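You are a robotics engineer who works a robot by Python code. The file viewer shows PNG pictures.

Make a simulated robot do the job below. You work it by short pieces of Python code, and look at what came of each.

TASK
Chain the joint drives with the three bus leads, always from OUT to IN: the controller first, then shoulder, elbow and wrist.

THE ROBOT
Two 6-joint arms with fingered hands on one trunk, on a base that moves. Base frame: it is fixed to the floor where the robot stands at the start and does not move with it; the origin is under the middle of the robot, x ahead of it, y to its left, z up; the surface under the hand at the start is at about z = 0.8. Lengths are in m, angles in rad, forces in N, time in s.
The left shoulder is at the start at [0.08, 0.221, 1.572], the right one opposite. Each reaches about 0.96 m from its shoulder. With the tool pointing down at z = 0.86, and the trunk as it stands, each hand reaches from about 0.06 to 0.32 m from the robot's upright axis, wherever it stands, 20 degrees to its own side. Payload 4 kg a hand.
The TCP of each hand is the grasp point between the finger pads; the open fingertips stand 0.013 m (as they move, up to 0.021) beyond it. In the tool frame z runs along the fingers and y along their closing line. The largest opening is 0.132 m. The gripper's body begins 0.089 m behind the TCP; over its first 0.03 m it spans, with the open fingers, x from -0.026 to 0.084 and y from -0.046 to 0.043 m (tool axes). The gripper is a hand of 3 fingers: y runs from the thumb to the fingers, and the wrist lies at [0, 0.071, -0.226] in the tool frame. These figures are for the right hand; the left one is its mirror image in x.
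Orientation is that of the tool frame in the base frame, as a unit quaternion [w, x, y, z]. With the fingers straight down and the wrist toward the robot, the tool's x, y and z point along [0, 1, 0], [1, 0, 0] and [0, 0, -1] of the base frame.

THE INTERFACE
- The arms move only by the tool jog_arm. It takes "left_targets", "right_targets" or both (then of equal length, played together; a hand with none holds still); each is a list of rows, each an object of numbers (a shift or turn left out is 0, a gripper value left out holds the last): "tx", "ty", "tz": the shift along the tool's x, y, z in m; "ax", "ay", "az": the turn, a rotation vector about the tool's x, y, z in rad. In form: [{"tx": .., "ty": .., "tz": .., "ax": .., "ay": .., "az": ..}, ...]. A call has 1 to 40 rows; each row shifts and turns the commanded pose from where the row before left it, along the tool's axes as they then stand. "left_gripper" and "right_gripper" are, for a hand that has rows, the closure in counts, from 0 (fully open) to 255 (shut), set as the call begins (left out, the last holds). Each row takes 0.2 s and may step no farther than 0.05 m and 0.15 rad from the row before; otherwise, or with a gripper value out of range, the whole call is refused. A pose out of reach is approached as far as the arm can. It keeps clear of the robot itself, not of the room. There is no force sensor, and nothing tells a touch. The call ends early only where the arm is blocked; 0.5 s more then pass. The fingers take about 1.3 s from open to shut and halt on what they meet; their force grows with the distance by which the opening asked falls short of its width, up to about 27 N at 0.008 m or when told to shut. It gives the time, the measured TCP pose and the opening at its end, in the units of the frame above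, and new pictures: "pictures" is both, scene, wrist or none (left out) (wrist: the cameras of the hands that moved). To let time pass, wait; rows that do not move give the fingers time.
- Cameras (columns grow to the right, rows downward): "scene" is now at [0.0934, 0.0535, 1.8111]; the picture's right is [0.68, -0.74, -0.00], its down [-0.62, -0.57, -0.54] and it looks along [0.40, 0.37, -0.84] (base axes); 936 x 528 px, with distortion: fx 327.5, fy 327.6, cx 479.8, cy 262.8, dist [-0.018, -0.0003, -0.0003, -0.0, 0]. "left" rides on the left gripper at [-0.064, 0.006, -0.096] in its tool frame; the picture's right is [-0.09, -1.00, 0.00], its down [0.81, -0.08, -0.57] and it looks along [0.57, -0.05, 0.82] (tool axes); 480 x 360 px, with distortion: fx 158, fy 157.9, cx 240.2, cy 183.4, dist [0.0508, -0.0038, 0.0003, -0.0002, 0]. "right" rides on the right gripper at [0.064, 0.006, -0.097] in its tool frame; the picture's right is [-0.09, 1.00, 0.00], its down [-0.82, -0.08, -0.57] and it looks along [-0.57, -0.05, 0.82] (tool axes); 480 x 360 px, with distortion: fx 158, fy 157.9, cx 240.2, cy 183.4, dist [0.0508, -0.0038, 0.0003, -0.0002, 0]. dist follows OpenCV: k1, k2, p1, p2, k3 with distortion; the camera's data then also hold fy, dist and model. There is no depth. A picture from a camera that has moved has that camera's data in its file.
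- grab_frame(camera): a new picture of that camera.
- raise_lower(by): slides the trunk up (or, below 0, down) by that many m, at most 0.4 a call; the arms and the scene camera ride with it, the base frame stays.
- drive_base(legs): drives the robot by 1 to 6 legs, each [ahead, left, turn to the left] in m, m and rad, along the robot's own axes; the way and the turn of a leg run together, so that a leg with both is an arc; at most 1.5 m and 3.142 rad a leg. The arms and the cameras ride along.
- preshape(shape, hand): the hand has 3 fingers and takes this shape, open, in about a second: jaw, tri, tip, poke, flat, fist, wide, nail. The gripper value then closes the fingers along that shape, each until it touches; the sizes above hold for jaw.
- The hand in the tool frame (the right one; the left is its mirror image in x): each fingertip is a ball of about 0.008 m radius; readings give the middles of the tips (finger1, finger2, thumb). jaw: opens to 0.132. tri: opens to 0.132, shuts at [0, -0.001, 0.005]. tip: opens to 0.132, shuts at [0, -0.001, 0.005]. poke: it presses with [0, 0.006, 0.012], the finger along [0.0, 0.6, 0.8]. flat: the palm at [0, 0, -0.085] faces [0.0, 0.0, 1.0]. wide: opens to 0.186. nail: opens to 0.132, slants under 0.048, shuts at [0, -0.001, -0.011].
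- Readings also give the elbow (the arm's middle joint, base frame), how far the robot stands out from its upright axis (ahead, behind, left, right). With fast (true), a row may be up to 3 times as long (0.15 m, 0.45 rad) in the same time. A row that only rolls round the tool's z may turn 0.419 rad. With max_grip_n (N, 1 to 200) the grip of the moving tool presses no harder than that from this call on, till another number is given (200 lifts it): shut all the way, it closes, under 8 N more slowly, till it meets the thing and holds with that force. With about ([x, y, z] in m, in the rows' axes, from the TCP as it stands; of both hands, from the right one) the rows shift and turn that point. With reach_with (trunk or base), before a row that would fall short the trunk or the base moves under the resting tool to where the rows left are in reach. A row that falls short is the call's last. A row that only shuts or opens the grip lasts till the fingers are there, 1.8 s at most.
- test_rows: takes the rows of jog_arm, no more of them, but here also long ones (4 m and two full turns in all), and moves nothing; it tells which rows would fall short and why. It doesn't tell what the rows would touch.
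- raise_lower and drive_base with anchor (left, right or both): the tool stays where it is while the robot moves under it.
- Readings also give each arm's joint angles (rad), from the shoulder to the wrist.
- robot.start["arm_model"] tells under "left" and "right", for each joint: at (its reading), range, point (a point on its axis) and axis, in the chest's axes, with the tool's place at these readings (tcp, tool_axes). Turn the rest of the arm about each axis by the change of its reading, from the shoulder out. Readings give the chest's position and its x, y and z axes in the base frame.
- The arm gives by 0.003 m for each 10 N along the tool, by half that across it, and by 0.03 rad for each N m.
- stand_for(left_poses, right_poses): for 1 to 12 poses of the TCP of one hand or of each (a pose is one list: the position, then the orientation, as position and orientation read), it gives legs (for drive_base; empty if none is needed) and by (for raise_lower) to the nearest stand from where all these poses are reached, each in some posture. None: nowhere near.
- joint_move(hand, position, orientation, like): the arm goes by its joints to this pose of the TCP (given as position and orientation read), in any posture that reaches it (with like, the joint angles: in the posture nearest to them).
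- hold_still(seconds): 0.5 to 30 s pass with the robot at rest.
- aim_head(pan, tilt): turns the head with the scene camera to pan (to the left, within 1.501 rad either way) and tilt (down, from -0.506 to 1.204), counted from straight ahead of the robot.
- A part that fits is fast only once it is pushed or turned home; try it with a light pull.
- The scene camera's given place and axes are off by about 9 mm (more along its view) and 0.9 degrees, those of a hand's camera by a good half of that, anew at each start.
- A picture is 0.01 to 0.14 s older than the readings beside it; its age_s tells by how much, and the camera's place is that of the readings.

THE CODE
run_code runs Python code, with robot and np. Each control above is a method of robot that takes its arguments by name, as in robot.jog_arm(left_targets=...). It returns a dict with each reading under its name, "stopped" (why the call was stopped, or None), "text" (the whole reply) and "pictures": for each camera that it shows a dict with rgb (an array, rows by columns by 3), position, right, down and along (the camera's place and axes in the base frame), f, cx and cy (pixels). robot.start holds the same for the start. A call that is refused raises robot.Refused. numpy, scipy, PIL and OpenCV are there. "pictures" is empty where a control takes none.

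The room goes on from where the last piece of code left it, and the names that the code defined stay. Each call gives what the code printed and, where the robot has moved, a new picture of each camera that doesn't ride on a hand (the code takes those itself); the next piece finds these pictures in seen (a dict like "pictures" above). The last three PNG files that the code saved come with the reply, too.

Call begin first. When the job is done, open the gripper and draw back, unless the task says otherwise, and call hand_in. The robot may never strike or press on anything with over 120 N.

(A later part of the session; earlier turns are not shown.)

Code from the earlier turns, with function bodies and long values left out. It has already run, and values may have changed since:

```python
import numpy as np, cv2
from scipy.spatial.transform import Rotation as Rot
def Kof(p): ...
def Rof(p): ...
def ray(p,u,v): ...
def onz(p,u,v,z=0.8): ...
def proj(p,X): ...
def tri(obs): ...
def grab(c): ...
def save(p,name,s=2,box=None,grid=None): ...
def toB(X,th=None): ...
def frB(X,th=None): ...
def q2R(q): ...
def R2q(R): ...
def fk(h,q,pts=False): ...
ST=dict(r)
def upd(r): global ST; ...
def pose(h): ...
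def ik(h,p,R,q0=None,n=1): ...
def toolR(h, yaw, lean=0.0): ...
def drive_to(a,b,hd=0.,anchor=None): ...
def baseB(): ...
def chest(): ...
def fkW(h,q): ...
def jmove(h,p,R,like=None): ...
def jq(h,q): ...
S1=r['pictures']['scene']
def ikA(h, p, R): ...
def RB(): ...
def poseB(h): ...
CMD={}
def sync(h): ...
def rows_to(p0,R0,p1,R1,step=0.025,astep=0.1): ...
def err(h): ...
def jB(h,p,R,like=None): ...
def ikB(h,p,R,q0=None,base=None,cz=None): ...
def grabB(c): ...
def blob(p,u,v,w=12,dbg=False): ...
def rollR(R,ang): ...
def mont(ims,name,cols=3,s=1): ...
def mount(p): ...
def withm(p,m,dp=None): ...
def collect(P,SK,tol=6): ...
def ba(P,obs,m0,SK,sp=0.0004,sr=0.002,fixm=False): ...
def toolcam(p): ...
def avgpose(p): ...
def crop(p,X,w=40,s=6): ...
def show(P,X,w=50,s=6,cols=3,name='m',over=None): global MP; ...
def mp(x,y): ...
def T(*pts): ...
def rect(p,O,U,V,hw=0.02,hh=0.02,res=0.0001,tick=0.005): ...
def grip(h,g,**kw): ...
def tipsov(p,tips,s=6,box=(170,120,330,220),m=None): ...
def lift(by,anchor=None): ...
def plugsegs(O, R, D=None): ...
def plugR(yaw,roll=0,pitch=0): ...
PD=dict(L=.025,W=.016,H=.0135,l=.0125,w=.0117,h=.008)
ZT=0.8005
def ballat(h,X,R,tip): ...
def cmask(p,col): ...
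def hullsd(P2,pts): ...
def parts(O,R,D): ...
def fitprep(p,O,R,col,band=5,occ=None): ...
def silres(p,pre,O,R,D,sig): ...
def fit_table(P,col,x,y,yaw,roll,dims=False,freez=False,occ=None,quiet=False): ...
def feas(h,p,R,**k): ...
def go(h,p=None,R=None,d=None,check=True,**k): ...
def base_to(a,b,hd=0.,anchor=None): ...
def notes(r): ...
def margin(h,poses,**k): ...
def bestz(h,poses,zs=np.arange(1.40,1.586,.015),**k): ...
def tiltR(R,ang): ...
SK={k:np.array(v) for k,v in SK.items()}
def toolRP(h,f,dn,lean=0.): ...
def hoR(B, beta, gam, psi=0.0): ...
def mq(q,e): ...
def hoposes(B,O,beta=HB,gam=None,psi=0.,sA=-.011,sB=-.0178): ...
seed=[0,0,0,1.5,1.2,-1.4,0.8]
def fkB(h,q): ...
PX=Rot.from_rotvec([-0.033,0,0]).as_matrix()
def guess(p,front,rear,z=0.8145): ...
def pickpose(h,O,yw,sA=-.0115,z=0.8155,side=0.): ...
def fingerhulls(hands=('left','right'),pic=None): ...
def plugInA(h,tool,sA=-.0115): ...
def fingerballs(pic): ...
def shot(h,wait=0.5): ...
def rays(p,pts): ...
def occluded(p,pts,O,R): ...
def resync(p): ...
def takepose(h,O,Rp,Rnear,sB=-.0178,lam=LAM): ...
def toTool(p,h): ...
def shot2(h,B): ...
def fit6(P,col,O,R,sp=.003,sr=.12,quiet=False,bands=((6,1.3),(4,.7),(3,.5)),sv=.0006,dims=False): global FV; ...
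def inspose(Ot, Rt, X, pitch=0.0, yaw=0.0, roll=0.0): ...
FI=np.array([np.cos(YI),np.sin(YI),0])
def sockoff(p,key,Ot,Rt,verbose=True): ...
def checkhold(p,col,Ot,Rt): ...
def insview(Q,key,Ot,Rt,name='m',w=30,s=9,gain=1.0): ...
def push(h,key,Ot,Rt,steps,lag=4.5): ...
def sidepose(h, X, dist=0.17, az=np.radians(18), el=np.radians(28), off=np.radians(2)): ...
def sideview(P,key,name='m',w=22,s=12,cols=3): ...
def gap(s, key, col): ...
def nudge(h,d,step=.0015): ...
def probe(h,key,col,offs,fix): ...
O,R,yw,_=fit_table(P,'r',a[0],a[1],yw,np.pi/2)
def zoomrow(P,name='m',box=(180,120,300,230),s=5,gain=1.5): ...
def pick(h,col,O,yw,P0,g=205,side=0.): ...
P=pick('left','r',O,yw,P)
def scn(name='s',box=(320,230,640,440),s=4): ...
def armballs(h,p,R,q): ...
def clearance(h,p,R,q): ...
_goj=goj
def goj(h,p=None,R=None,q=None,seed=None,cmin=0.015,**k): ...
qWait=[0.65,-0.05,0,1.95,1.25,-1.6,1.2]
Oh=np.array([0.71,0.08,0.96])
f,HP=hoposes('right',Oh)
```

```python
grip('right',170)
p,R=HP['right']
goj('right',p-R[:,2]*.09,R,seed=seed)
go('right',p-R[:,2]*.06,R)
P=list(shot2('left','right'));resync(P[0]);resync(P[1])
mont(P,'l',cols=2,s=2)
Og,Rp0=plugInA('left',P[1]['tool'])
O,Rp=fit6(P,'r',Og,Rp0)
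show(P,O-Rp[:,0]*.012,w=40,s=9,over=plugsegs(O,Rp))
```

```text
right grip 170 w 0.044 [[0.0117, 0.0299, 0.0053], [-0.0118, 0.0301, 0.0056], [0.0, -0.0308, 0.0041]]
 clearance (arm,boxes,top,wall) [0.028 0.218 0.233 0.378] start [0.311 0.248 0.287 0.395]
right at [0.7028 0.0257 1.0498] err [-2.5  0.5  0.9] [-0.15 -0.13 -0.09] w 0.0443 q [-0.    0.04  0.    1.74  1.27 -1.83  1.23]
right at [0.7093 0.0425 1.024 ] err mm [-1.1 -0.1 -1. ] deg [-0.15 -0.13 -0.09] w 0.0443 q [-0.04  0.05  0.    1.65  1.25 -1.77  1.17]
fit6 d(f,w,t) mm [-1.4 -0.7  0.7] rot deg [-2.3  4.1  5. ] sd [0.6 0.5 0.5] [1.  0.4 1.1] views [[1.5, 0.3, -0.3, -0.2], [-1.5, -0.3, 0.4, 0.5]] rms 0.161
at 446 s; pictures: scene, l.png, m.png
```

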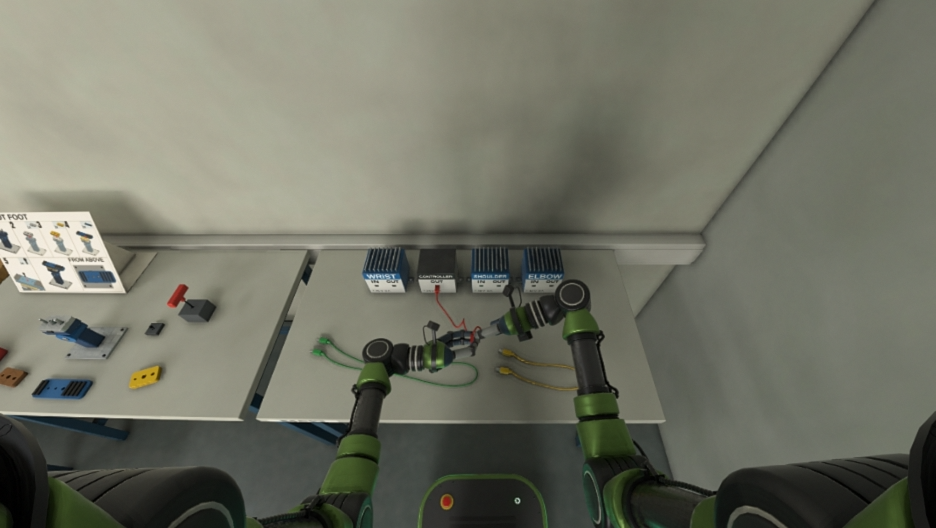

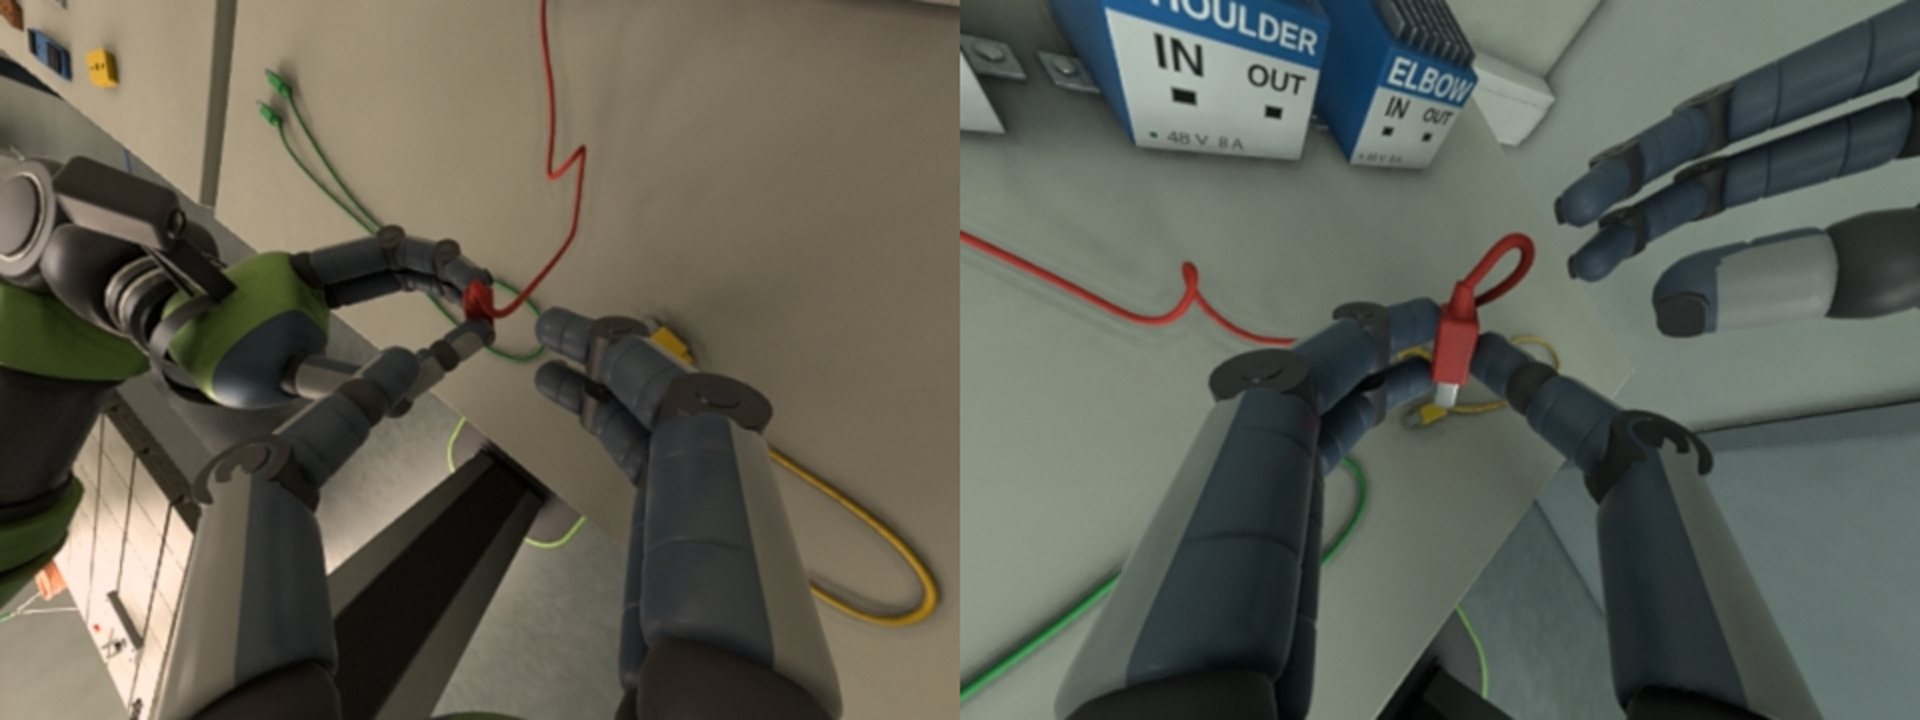

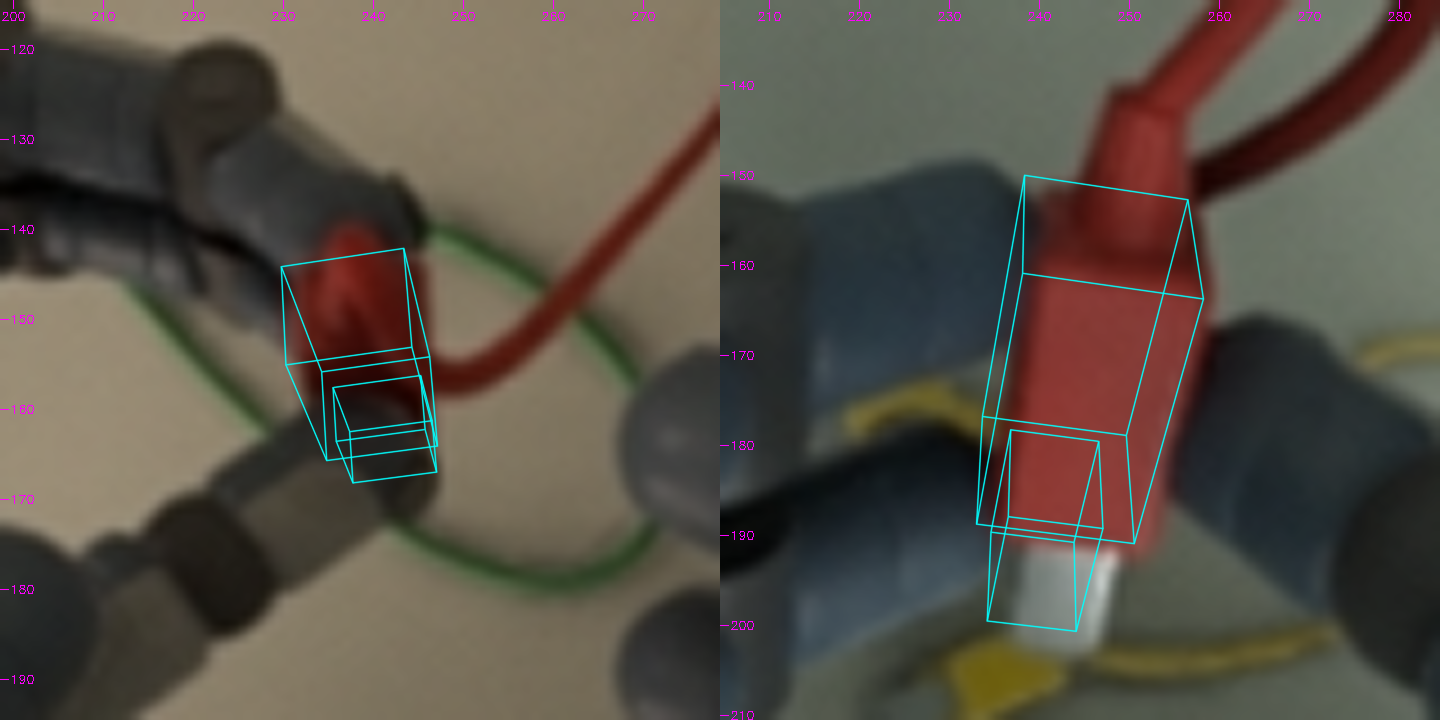

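```python
p,R=HP['right'];go('right',p-R[:,2]*.09+[-.03,-.05,.02],R)
Oh=np.array([0.665,0.035,0.985]);f,HP=hoposes('right',Oh)
go('left',*HP['left'],step=.01)
p,R=HP['right'];go('right',p-R[:,2]*.06,R)
P=list(shot2('left','right'));resync(P[0]);resync(P[1])
mont(P,'l',cols=2,s=2)
```

```text
right at [ 0.6753 -0.0262  1.0696] err mm [ 0.1 -1.4  0.7] deg [ 0.1  -0.2   0.12] w 0.0443 q [ 0.14 -0.02  0.    1.86  1.31 -1.98  1.25]
left at [0.6731 0.041  0.9969] err mm [4.3 1.2 0.7] deg [-0.13  0.08 -0.08] w 0.0116 q [-0.1  -0.2   0.    1.57  1.58 -1.45  0.5 ]
right at [ 0.6646 -0.0026  1.0506] err mm [-0.8 -0.3  0.6] deg [-0.06 -0.26  0.31] w 0.0443 q [ 0.08 -0.06  0.    1.85  1.28 -1.92  1.22]
at 451 s; pictures: scene, l.png
```

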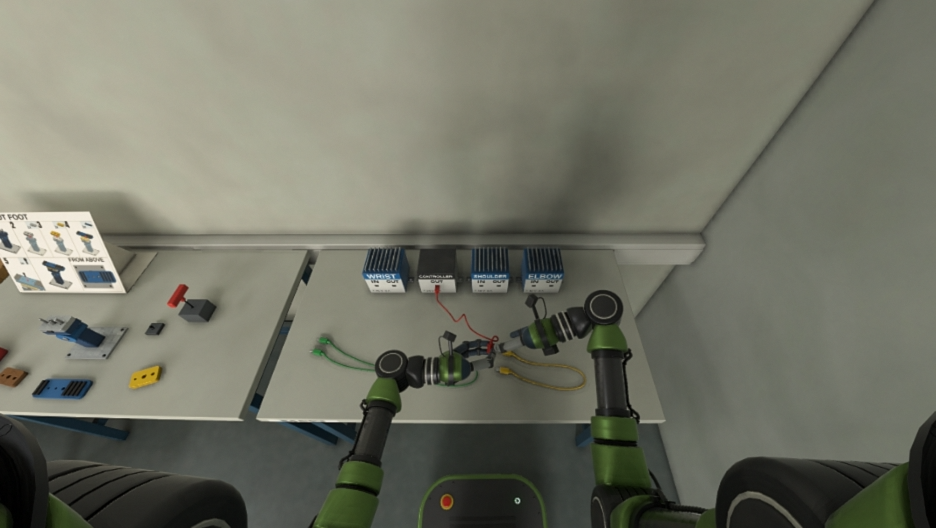

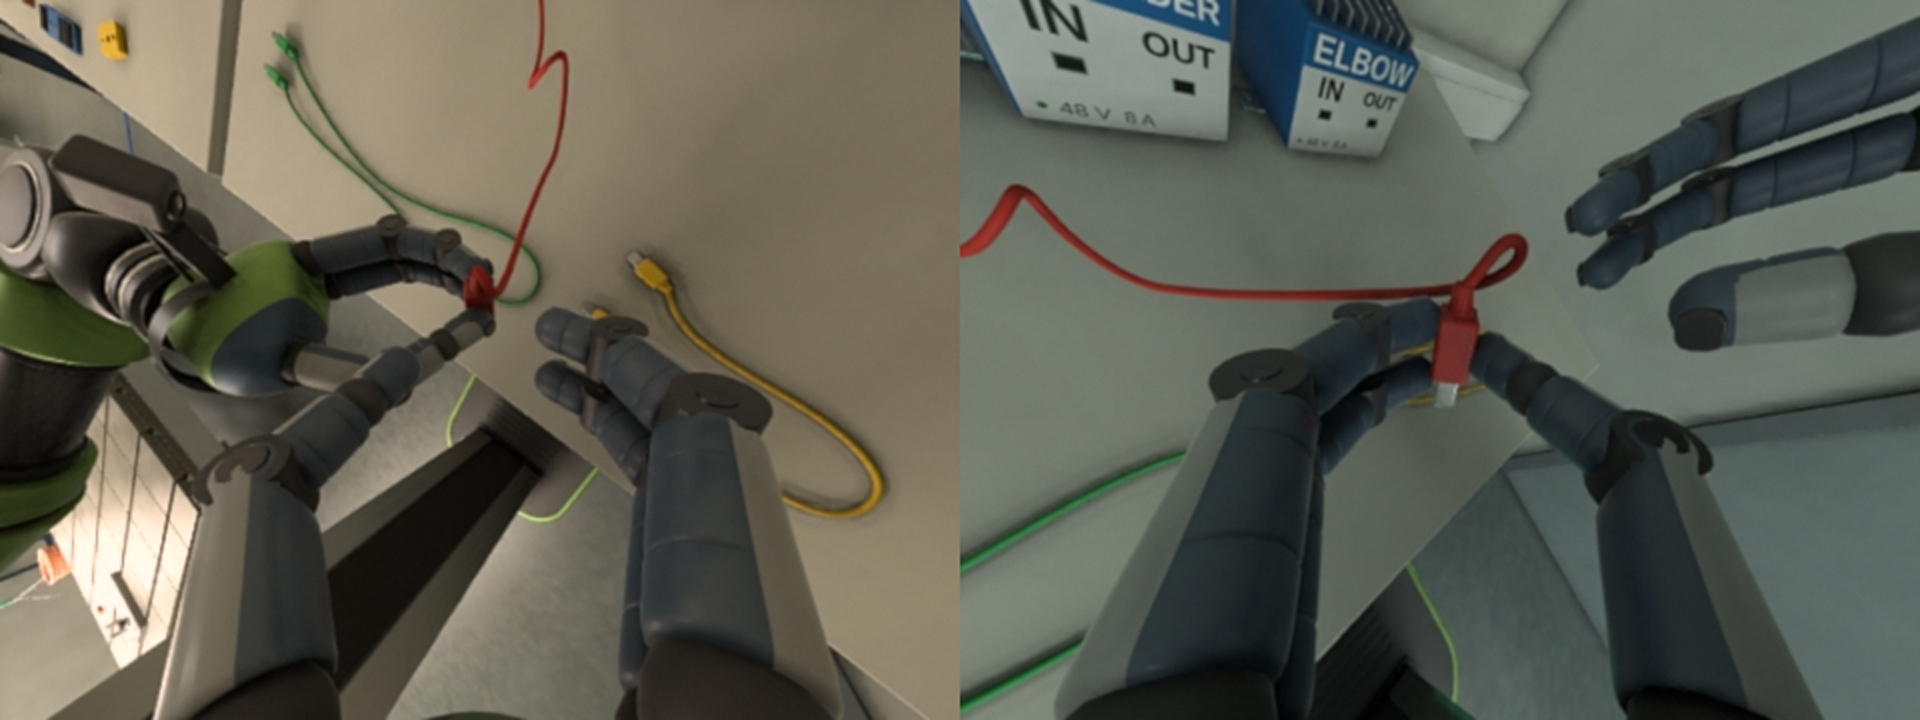

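```python
Og,Rp0=plugInA('left',P[1]['tool'])
O,Rp=fit6(P,'r',Og,Rp0,sv=[.001,.0003])
def poly(pts,n=15): 
    pts=np.array(pts,float);return np.vstack([np.linspace(a,b,n) for a,b in zip(pts[:-1],pts[1:])])
cr=poly([(238,143),(242,147),(247,147.5),(251,144),(255,135),(262,112),(277,80),(282,40)])
for u,v in[(282,125),(275,135),(262,143),(245,146),(220,147),(200,148),(150,149)]:
    best=min(((sum(np.abs(e).sum() for e in r_[1]),r_[0]) for r_ in(tri([(P[1],u,v),(P[0],*c_)]) for c_ in cr)),key=lambda t:t[0])
    print((u,v),round(best[0],1),((best[1]-O)@Rp*1000).round(0))
pB,RBt=takepose('right',O,Rp,HP['right'][1]);print('tips',((pB+np.array(ST['right_fingertips'])@RBt.T-O)@Rp*1000).round(1),'z dir',RBt[:,2]@Rp)
show(P,O-Rp[:,0]*.025,w=45,s=8,over=plugsegs(O,Rp))
```

```text
fit6 d(f,w,t) mm [-2.  -1.9  1.7] rot deg [-3.2  2.9 -5.4] sd [0.6 0.8 0.3] [0.9 0.4 1.1] views [[-0.0, 0.2, 0.3, 0.3], [-0.0, -0.0, 0.0, 0.2]] rms 0.164 
(282, 125) 0.3 [-47.  -2.  16.]
(275, 135) 0.0 [-40.   0.  14.]
(262, 143) 0.3 [-32.   9.   9.]
(245, 146) 0.3 [-26.  14.  -2.]
(220, 147) 0.6 [-21.  21. -21.]
(200, 148) 1.2 [-16.  26. -37.]
(150, 149) 0.3 [ -3.  45. -85.]
tips [[-28.1  30.4  -5.5]
 [ -7.6  30.6   6. ]
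 [-17.6 -30.3  -0.4]] z dir [ 0.4997  0.033  -0.8656]
at 451 s; pictures: m.png
```

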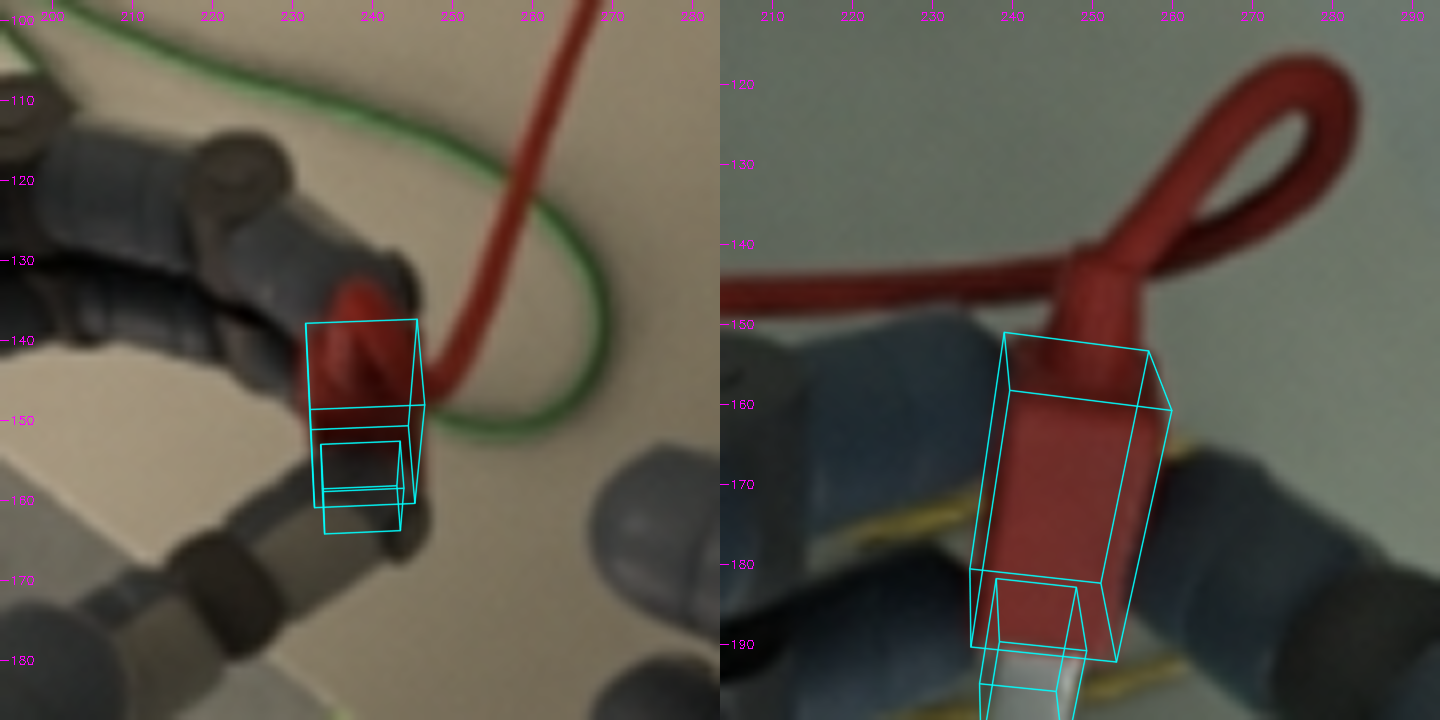

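```python
Oh=np.array([0.67,0.05,0.97])
for beta in(0,10,20):
    for gam in(50,55,60):
        f,HP2=hoposes('right',Oh,np.radians(beta),np.radians(gam))
        print(beta,gam,[round(margin(h,[HP2[h],(HP2[h][0]-HP2[h][1][:,2]*.06,HP2[h][1])],seed=seed),2) for h in('left','right')])
```

```text
0 50 [np.float64(0.33), np.float64(0.06)]
0 55 [np.float64(0.29), np.float64(0.08)]
0 60 [np.float64(0.25), np.float64(0.1)]
10 50 [np.float64(0.32), np.float64(0.06)]
10 55 [np.float64(0.27), np.float64(0.09)]
10 60 [np.float64(0.21), np.float64(0.12)]
20 50 [np.float64(0.32), np.float64(0.07)]
20 55 [np.float64(0.25), np.float64(0.11)]
20 60 [np.float64(0.18), np.float64(0.14)]
at 451 s; pictures: none, as the robot has not moved
```

```python
p,R=CMD['right'];go('right',d=[0.02,-.02,.015])
goj('right',q=[0.3,-0.02,0,1.9,1.25,-1.8,1.3])
Oh=np.array([0.67,0.05,0.965]);f,HP=hoposes('right',Oh,np.radians(10),np.radians(58))
goj('left',*HP['left'],seed=seed,dq=.05)
p,R=HP['right'];goj('right',p-R[:,2]*.09,R,seed=seed)
go('right',p-R[:,2]*.06,R)
P=list(shot2('left','right'));resync(P[0]);resync(P[1])
mont(P,'l',cols=2,s=2)
```

```text
right at [ 0.6858 -0.0224  1.0668] err mm [0.9 0.2 0.5] deg [ 0.02 -0.1  -0.  ] w 0.0443 q [ 0.13  0.01  0.    1.82  1.31 -1.97  1.24]
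 clearance (arm,boxes,top,wall) [0.039 0.243 0.254 0.394] start [0.035 0.277 0.254 0.416]
right at [ 0.7278 -0.1039  1.0818] err [0.9 0.4 0.2] [0.02 0.35 0.03] w 0.0443 q [ 0.31 -0.02  0.    1.91  1.25 -1.81  1.3 ]
 clearance (arm,boxes,top,wall) [0.116 0.21  0.141 0.402] start [0.115 0.267 0.164 0.471]
left at [0.6788 0.0539 0.971 ] err [-1.4 -1.6  0.7] [ 0.13 -0.04  0.12] w 0.0123 q [-0.    0.02  0.    1.26  1.7  -1.63  1.1 ]
 clearance (arm,boxes,top,wall) [0.027 0.187 0.229 0.294] start [0.142 0.246 0.268 0.396]
right at [0.7222 0.0061 1.0455] err [ 0.2 -0.5  0.9] [ 0.04  0.27 -0.19] w 0.0443 q [-0.    0.34  0.    1.32  1.3  -1.94  1.84]
right at [0.7114 0.0208 1.0198] err mm [ 0.3  0.4 -0.5] deg [ 0.04  0.27 -0.19] w 0.0443 q [-0.03  0.31  0.    1.29  1.28 -1.9   1.79]
at 460 s; pictures: scene, l.png
```

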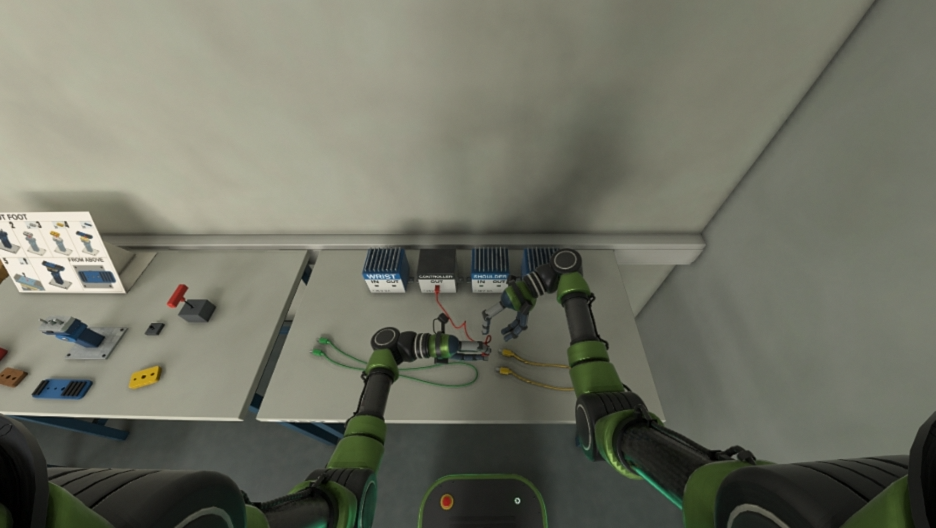

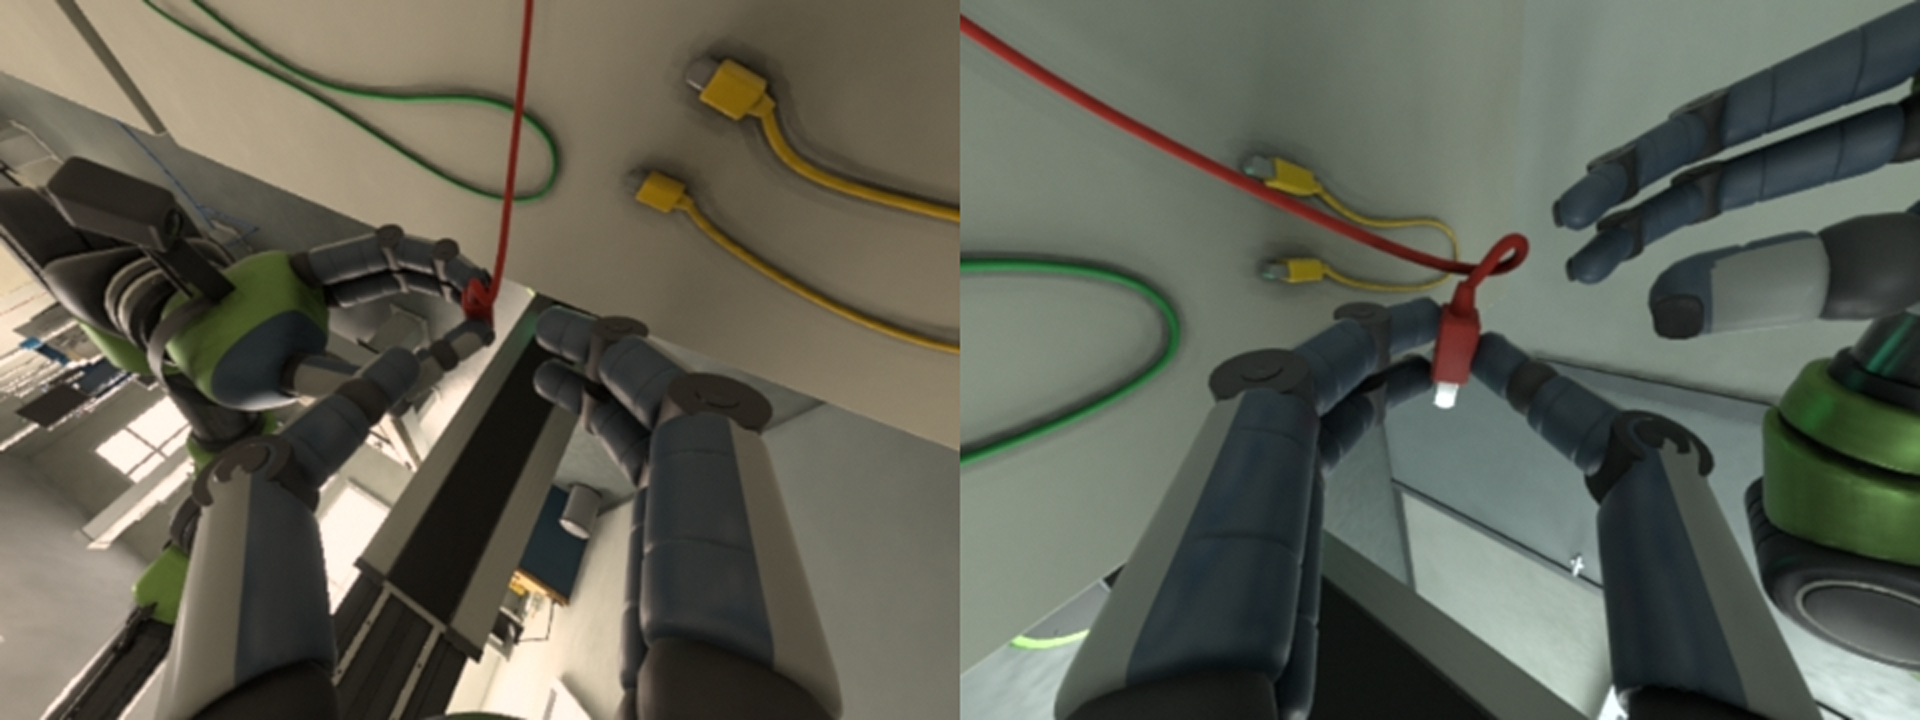

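```python
def plen(S,pts,z=.803):
    X=np.array([onz(S,300+(x+.5)/4-.5,170+(y+.5)/4-.5,z) for x,y in pts]);return np.linalg.norm(np.diff(X,axis=0),axis=1).sum()
print('red',plen(S1,[(988,658),(950,628),(900,598),(850,575),(800,558),(770,555),(750,565),(743,585),(752,605),(790,625),(850,645),(900,660),(945,678),(970,698)]))
print('yellow',plen(S1,[(1015,573),(1050,590),(1100,598),(1160,597),(1210,600),(1250,613),(1272,635),(1272,655),(1245,670),(1200,671),(1130,662),(1060,643),(1015,617)]))
print('green',plen(S1,[(358,522),(400,552),(470,585),(550,608),(630,616),(720,611),(800,602),(850,605),(885,622),(893,642),(875,662),(830,673),(770,666),(680,642),(600,623),(520,613),(440,604),(380,585),(343,560)]))
S=scn('s',box=(400,270,540,380),s=9)
```

```text
red 0.47483560743493386
yellow 0.478612967752892
green 1.02624412453244
at 460 s; pictures: s.png
```

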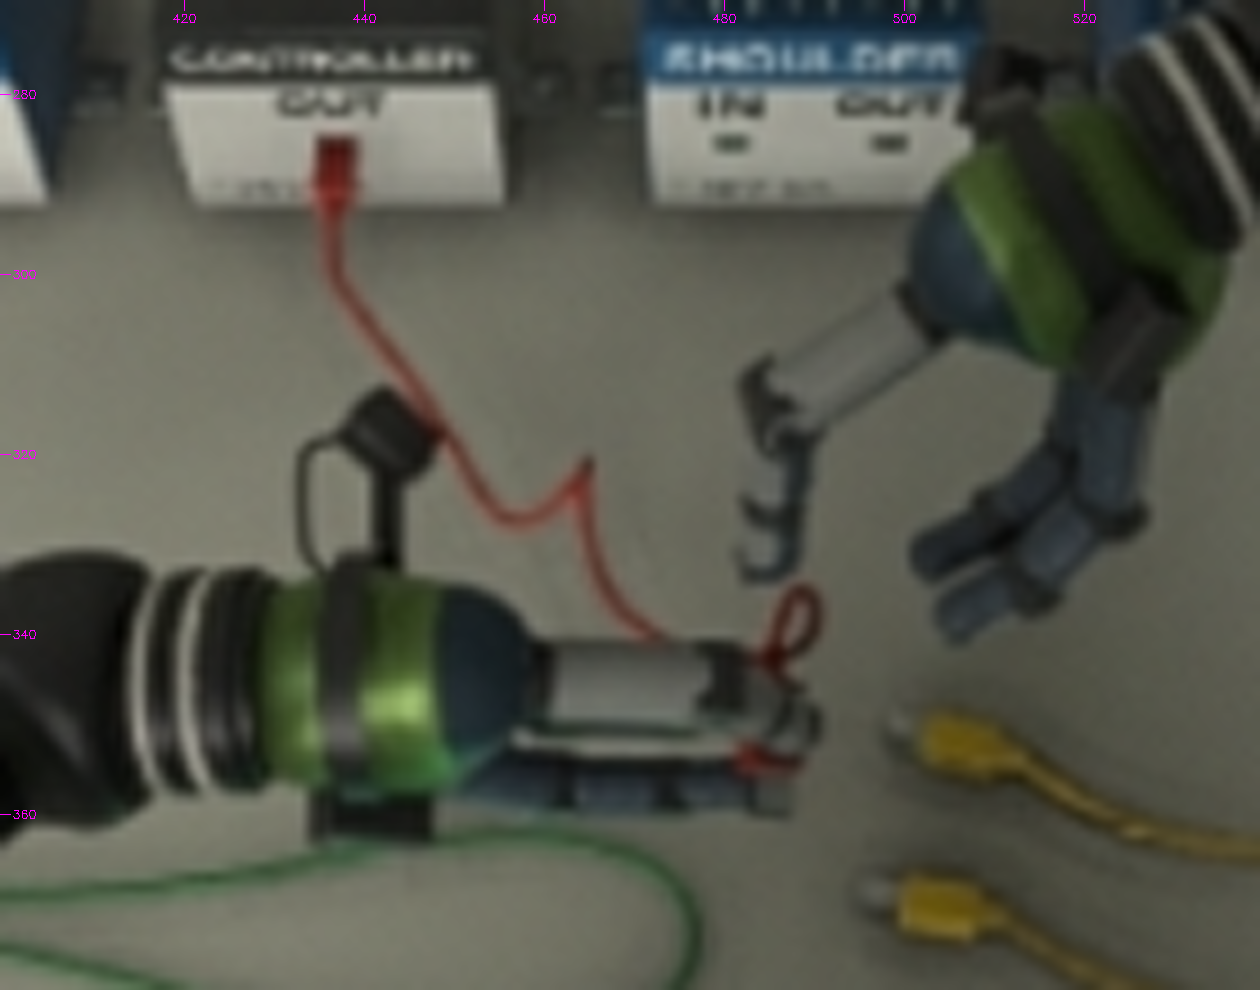

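```python
p,R=CMD['right'];go('right',p-R[:,2]*.03,R)
goj('right',q=[0.45,0.05,0,1.8,1.25,-1.8,1.5])
boot=SK['cOUT']-FI*.035
def bootA(h):
    t,R=poseB(h);O,Rp=plugInA(h,(t,R));return O-Rp[:,0]*.035
I=[]
for L in(.35,.38,.40):
    b=bootA('left');d=b-boot;n=np.linalg.norm(d);d=d/n;d[2]*=.3;d/=np.linalg.norm(d)
    go('left',d=d*(L-n),step=.006);print(np.linalg.norm(bootA('left')-boot))
    S=grabB('scene');I.append(cv2.resize(S['rgb'][270:400,400:560],None,fx=4,fy=4,interpolation=cv2.INTER_CUBIC));I.append(cv2.resize(grab('left')['rgb'][:260,:320],None,fx=2,fy=2))
mont(I[::2]+I[1::2],'m',cols=3)
```

```text
right at [0.7209 0.0076 1.043 ] err mm [-1.2  0.8 -1.5] deg [0.01 0.   0.03] w 0.0443 q [-0.    0.34  0.    1.32  1.3  -1.94  1.84]
 clearance (arm,boxes,top,wall) [0.033 0.191 0.23  0.303] start [0.026 0.19  0.23  0.299]
right at [ 0.7349 -0.1749  1.0661] err [-0.7 -0.7 -0.5] [ 0.3  -0.29  0.18] w 0.0443 q [ 0.46  0.04  0.    1.8   1.26 -1.81  1.49]
left at [0.6449 0.0314 0.9774] err mm [1.6 1.9 1.5] deg [-0.06  0.06  0.06] w 0.0115 q [-0.08 -0.08  0.    1.38  1.72 -1.56  1.12]
0.34671727629697535
left at [0.6173 0.011  0.9808] err mm [1.3 0.2 0.8] deg [-0.06  0.06  0.06] w 0.0115 q [-0.14 -0.15  0.    1.46  1.73 -1.49  1.12]
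0.3798480366067039
left at [ 0.6003 -0.0013  0.9842] err mm [ 0.8 -0.6  2. ] deg [-0.06  0.   -0.04] w 0.0119 q [-0.19 -0.19  0.    1.51  1.74 -1.44  1.12]
0.4006803766353378
at 468 s; pictures: scene, m.png
```

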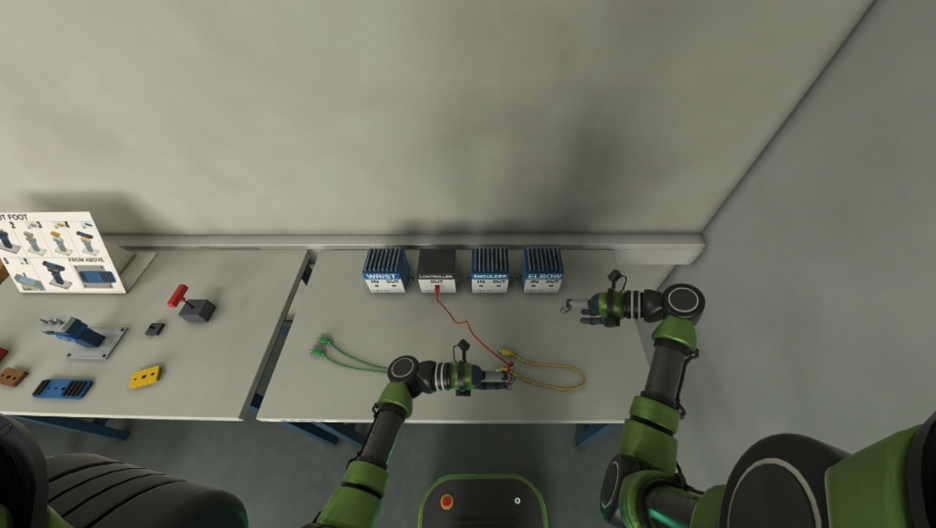

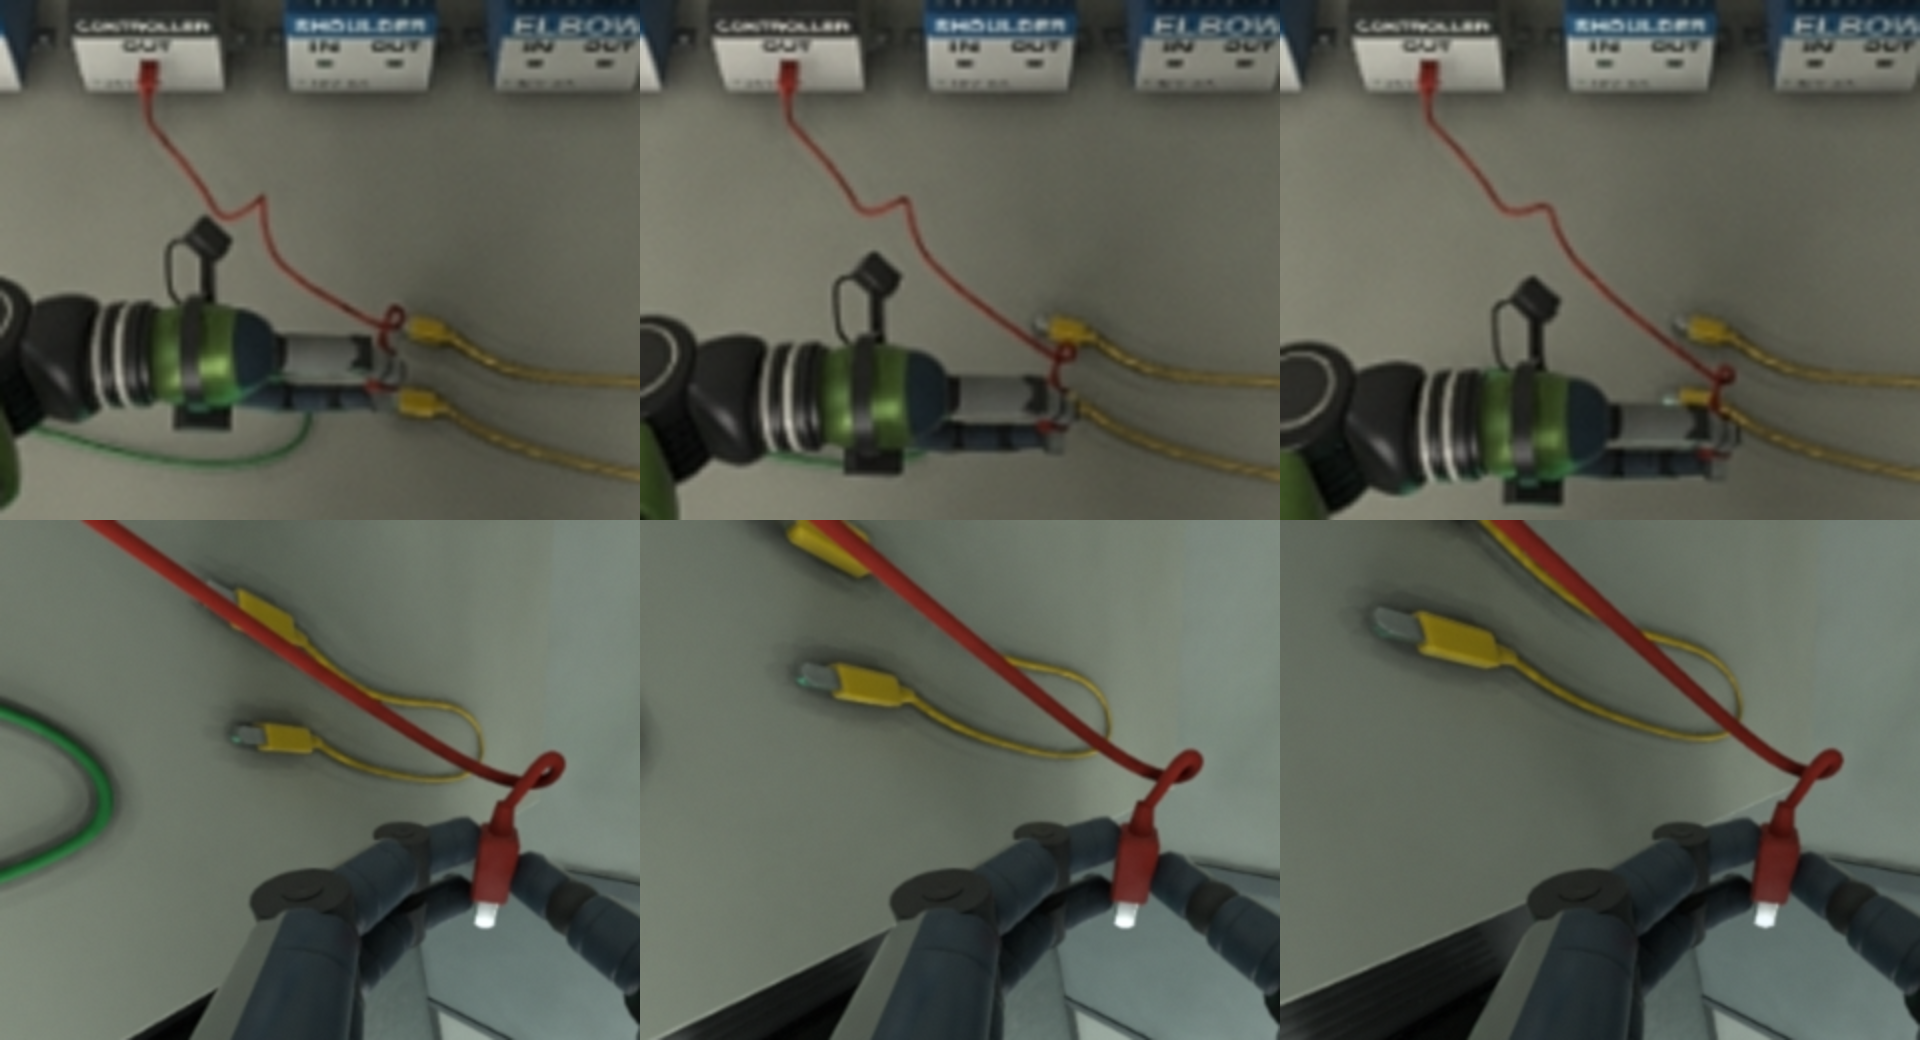

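```python
I=[]
for L in(.412,.424):
    b=bootA('left');d=b-boot;n=np.linalg.norm(d);d=d/n
    go('left',d=d*(L-n),step=.003);print(np.linalg.norm(bootA('left')-boot))
    upd(robot.hold_still(seconds=1.5))
    S=grabB('scene');I.append(cv2.resize(S['rgb'][280:400,410:550],None,fx=6,fy=6,interpolation=cv2.INTER_CUBIC));I.append(cv2.resize(grab('left')['rgb'][40:220,130:340],None,fx=4,fy=4))
mont(I[::2]+I[1::2],'m',cols=2)
```

```text
left at [ 0.5927 -0.0052  0.987 ] err mm [1.9 1.5 0.8] deg [-0.06  0.   -0.04] w 0.012 q [-0.22 -0.21  0.    1.54  1.75 -1.42  1.12]
0.4096256416662462
left at [ 0.5819 -0.0131  0.9928] err mm [2.  1.2 1.7] deg [-0.06  0.06  0.06] w 0.0118 q [-0.25 -0.24  0.    1.58  1.76 -1.38  1.13]
0.4241345384459469
at 474 s; pictures: scene, m.png
```

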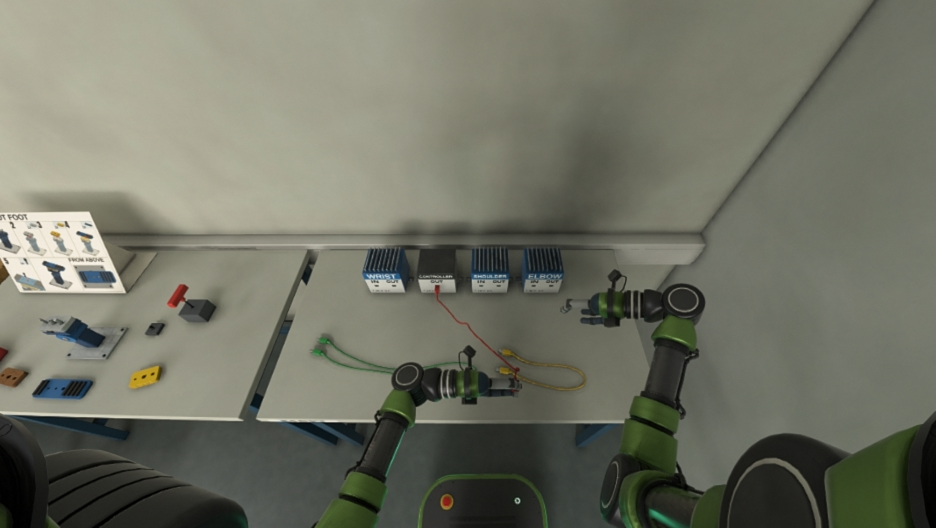

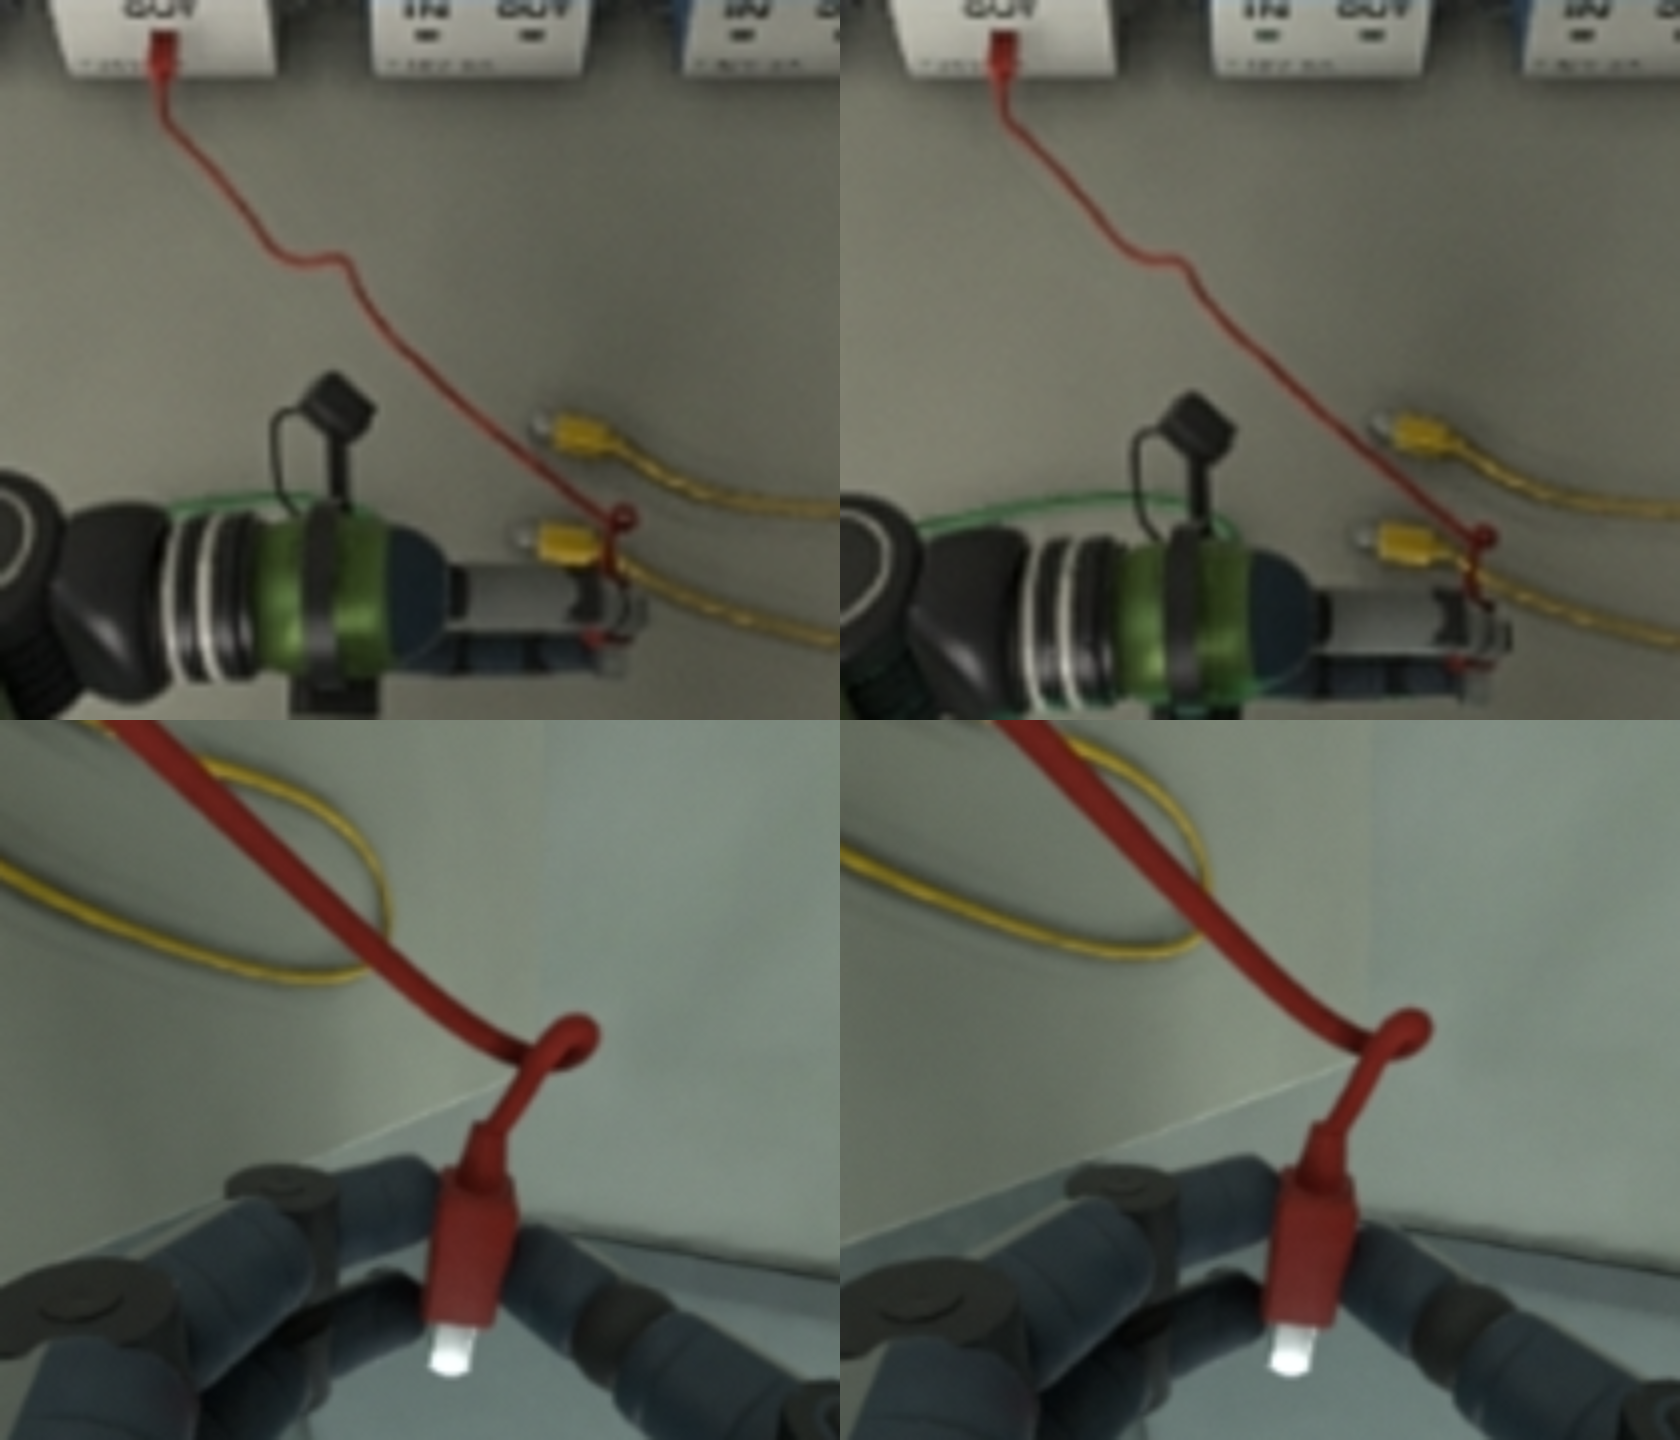

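```python
go('left',*HP['left'],step=.012)
goj('right',q=qWait)
I=[grab('left')]
goj('left',[0.70,0.05,0.93],toolR('left',1.3,0.0)@Rot.from_rotvec([-.35,0,0]).as_matrix(),seed=[-.4,.2,0,1,.2,-1.8,.3],dq=.05);I.append(grab('left'))
goj('left',[0.70,0.04,0.92],toolR('left',-0.3,0),seed=[-.6,.2,0,1,-.6,-1.2,-1.3],dq=.05);I.append(grab('left'))
goj('left',[0.64,0.0,0.90],toolR('left',-1.9,0),seed=[-.6,.2,0,1,-.3,-.6,-2.6],dq=.05);I.append(grab('left'))
mont(I,'m',cols=2,s=2);S=scn()
```

```text
left at [0.6787 0.056  0.9698] err mm [-1.6  0.5 -0.5] deg [-0.03  0.45 -0.02] w 0.0117 q [ 0.    0.03  0.    1.24  1.7  -1.64  1.11]
 clearance (arm,boxes,top,wall) [0.201 0.228 0.256 0.381] start [0.197 0.232 0.255 0.38 ]
right at [ 0.7508 -0.275   1.1075] err [-0.8 -0.6  0.5] [ 0.29 -0.2  -0.02] w 0.0443 q [ 0.66 -0.06  0.    1.96  1.26 -1.61  1.2 ]
 clearance (arm,boxes,top,wall) [0.218 0.217 0.095 0.402] start [0.295 0.214 0.144 0.405]
left at [0.7006 0.0495 0.9309] err [ 0.6 -0.5  0.9] [0.1  0.31 0.24] w 0.0117 q [-0.54  0.18  0.    1.47  0.1  -1.99  0.3 ]
 clearance (arm,boxes,top,wall) [0.138 0.207 0.112 0.415] start [0.217 0.226 0.125 0.417]
left at [0.6998 0.0398 0.9215] err [-0.2 -0.2  1.5] [-0.03  0.25 -0.13] w 0.0117 q [-0.69  0.3   0.    1.25 -0.65 -1.81 -1.25]
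 clearance (arm,boxes,top,wall) [0.14  0.212 0.09  0.42 ] start [0.137 0.209 0.119 0.416]
left at [ 0.6409 -0.0002  0.9012] err [ 0.9 -0.2  1.2] [0.06 0.41 0.26] w 0.0117 q [-0.77 -0.01  0.    1.58 -0.34 -0.96 -2.59]
at 498 s; pictures: scene, m.png, s.png
```

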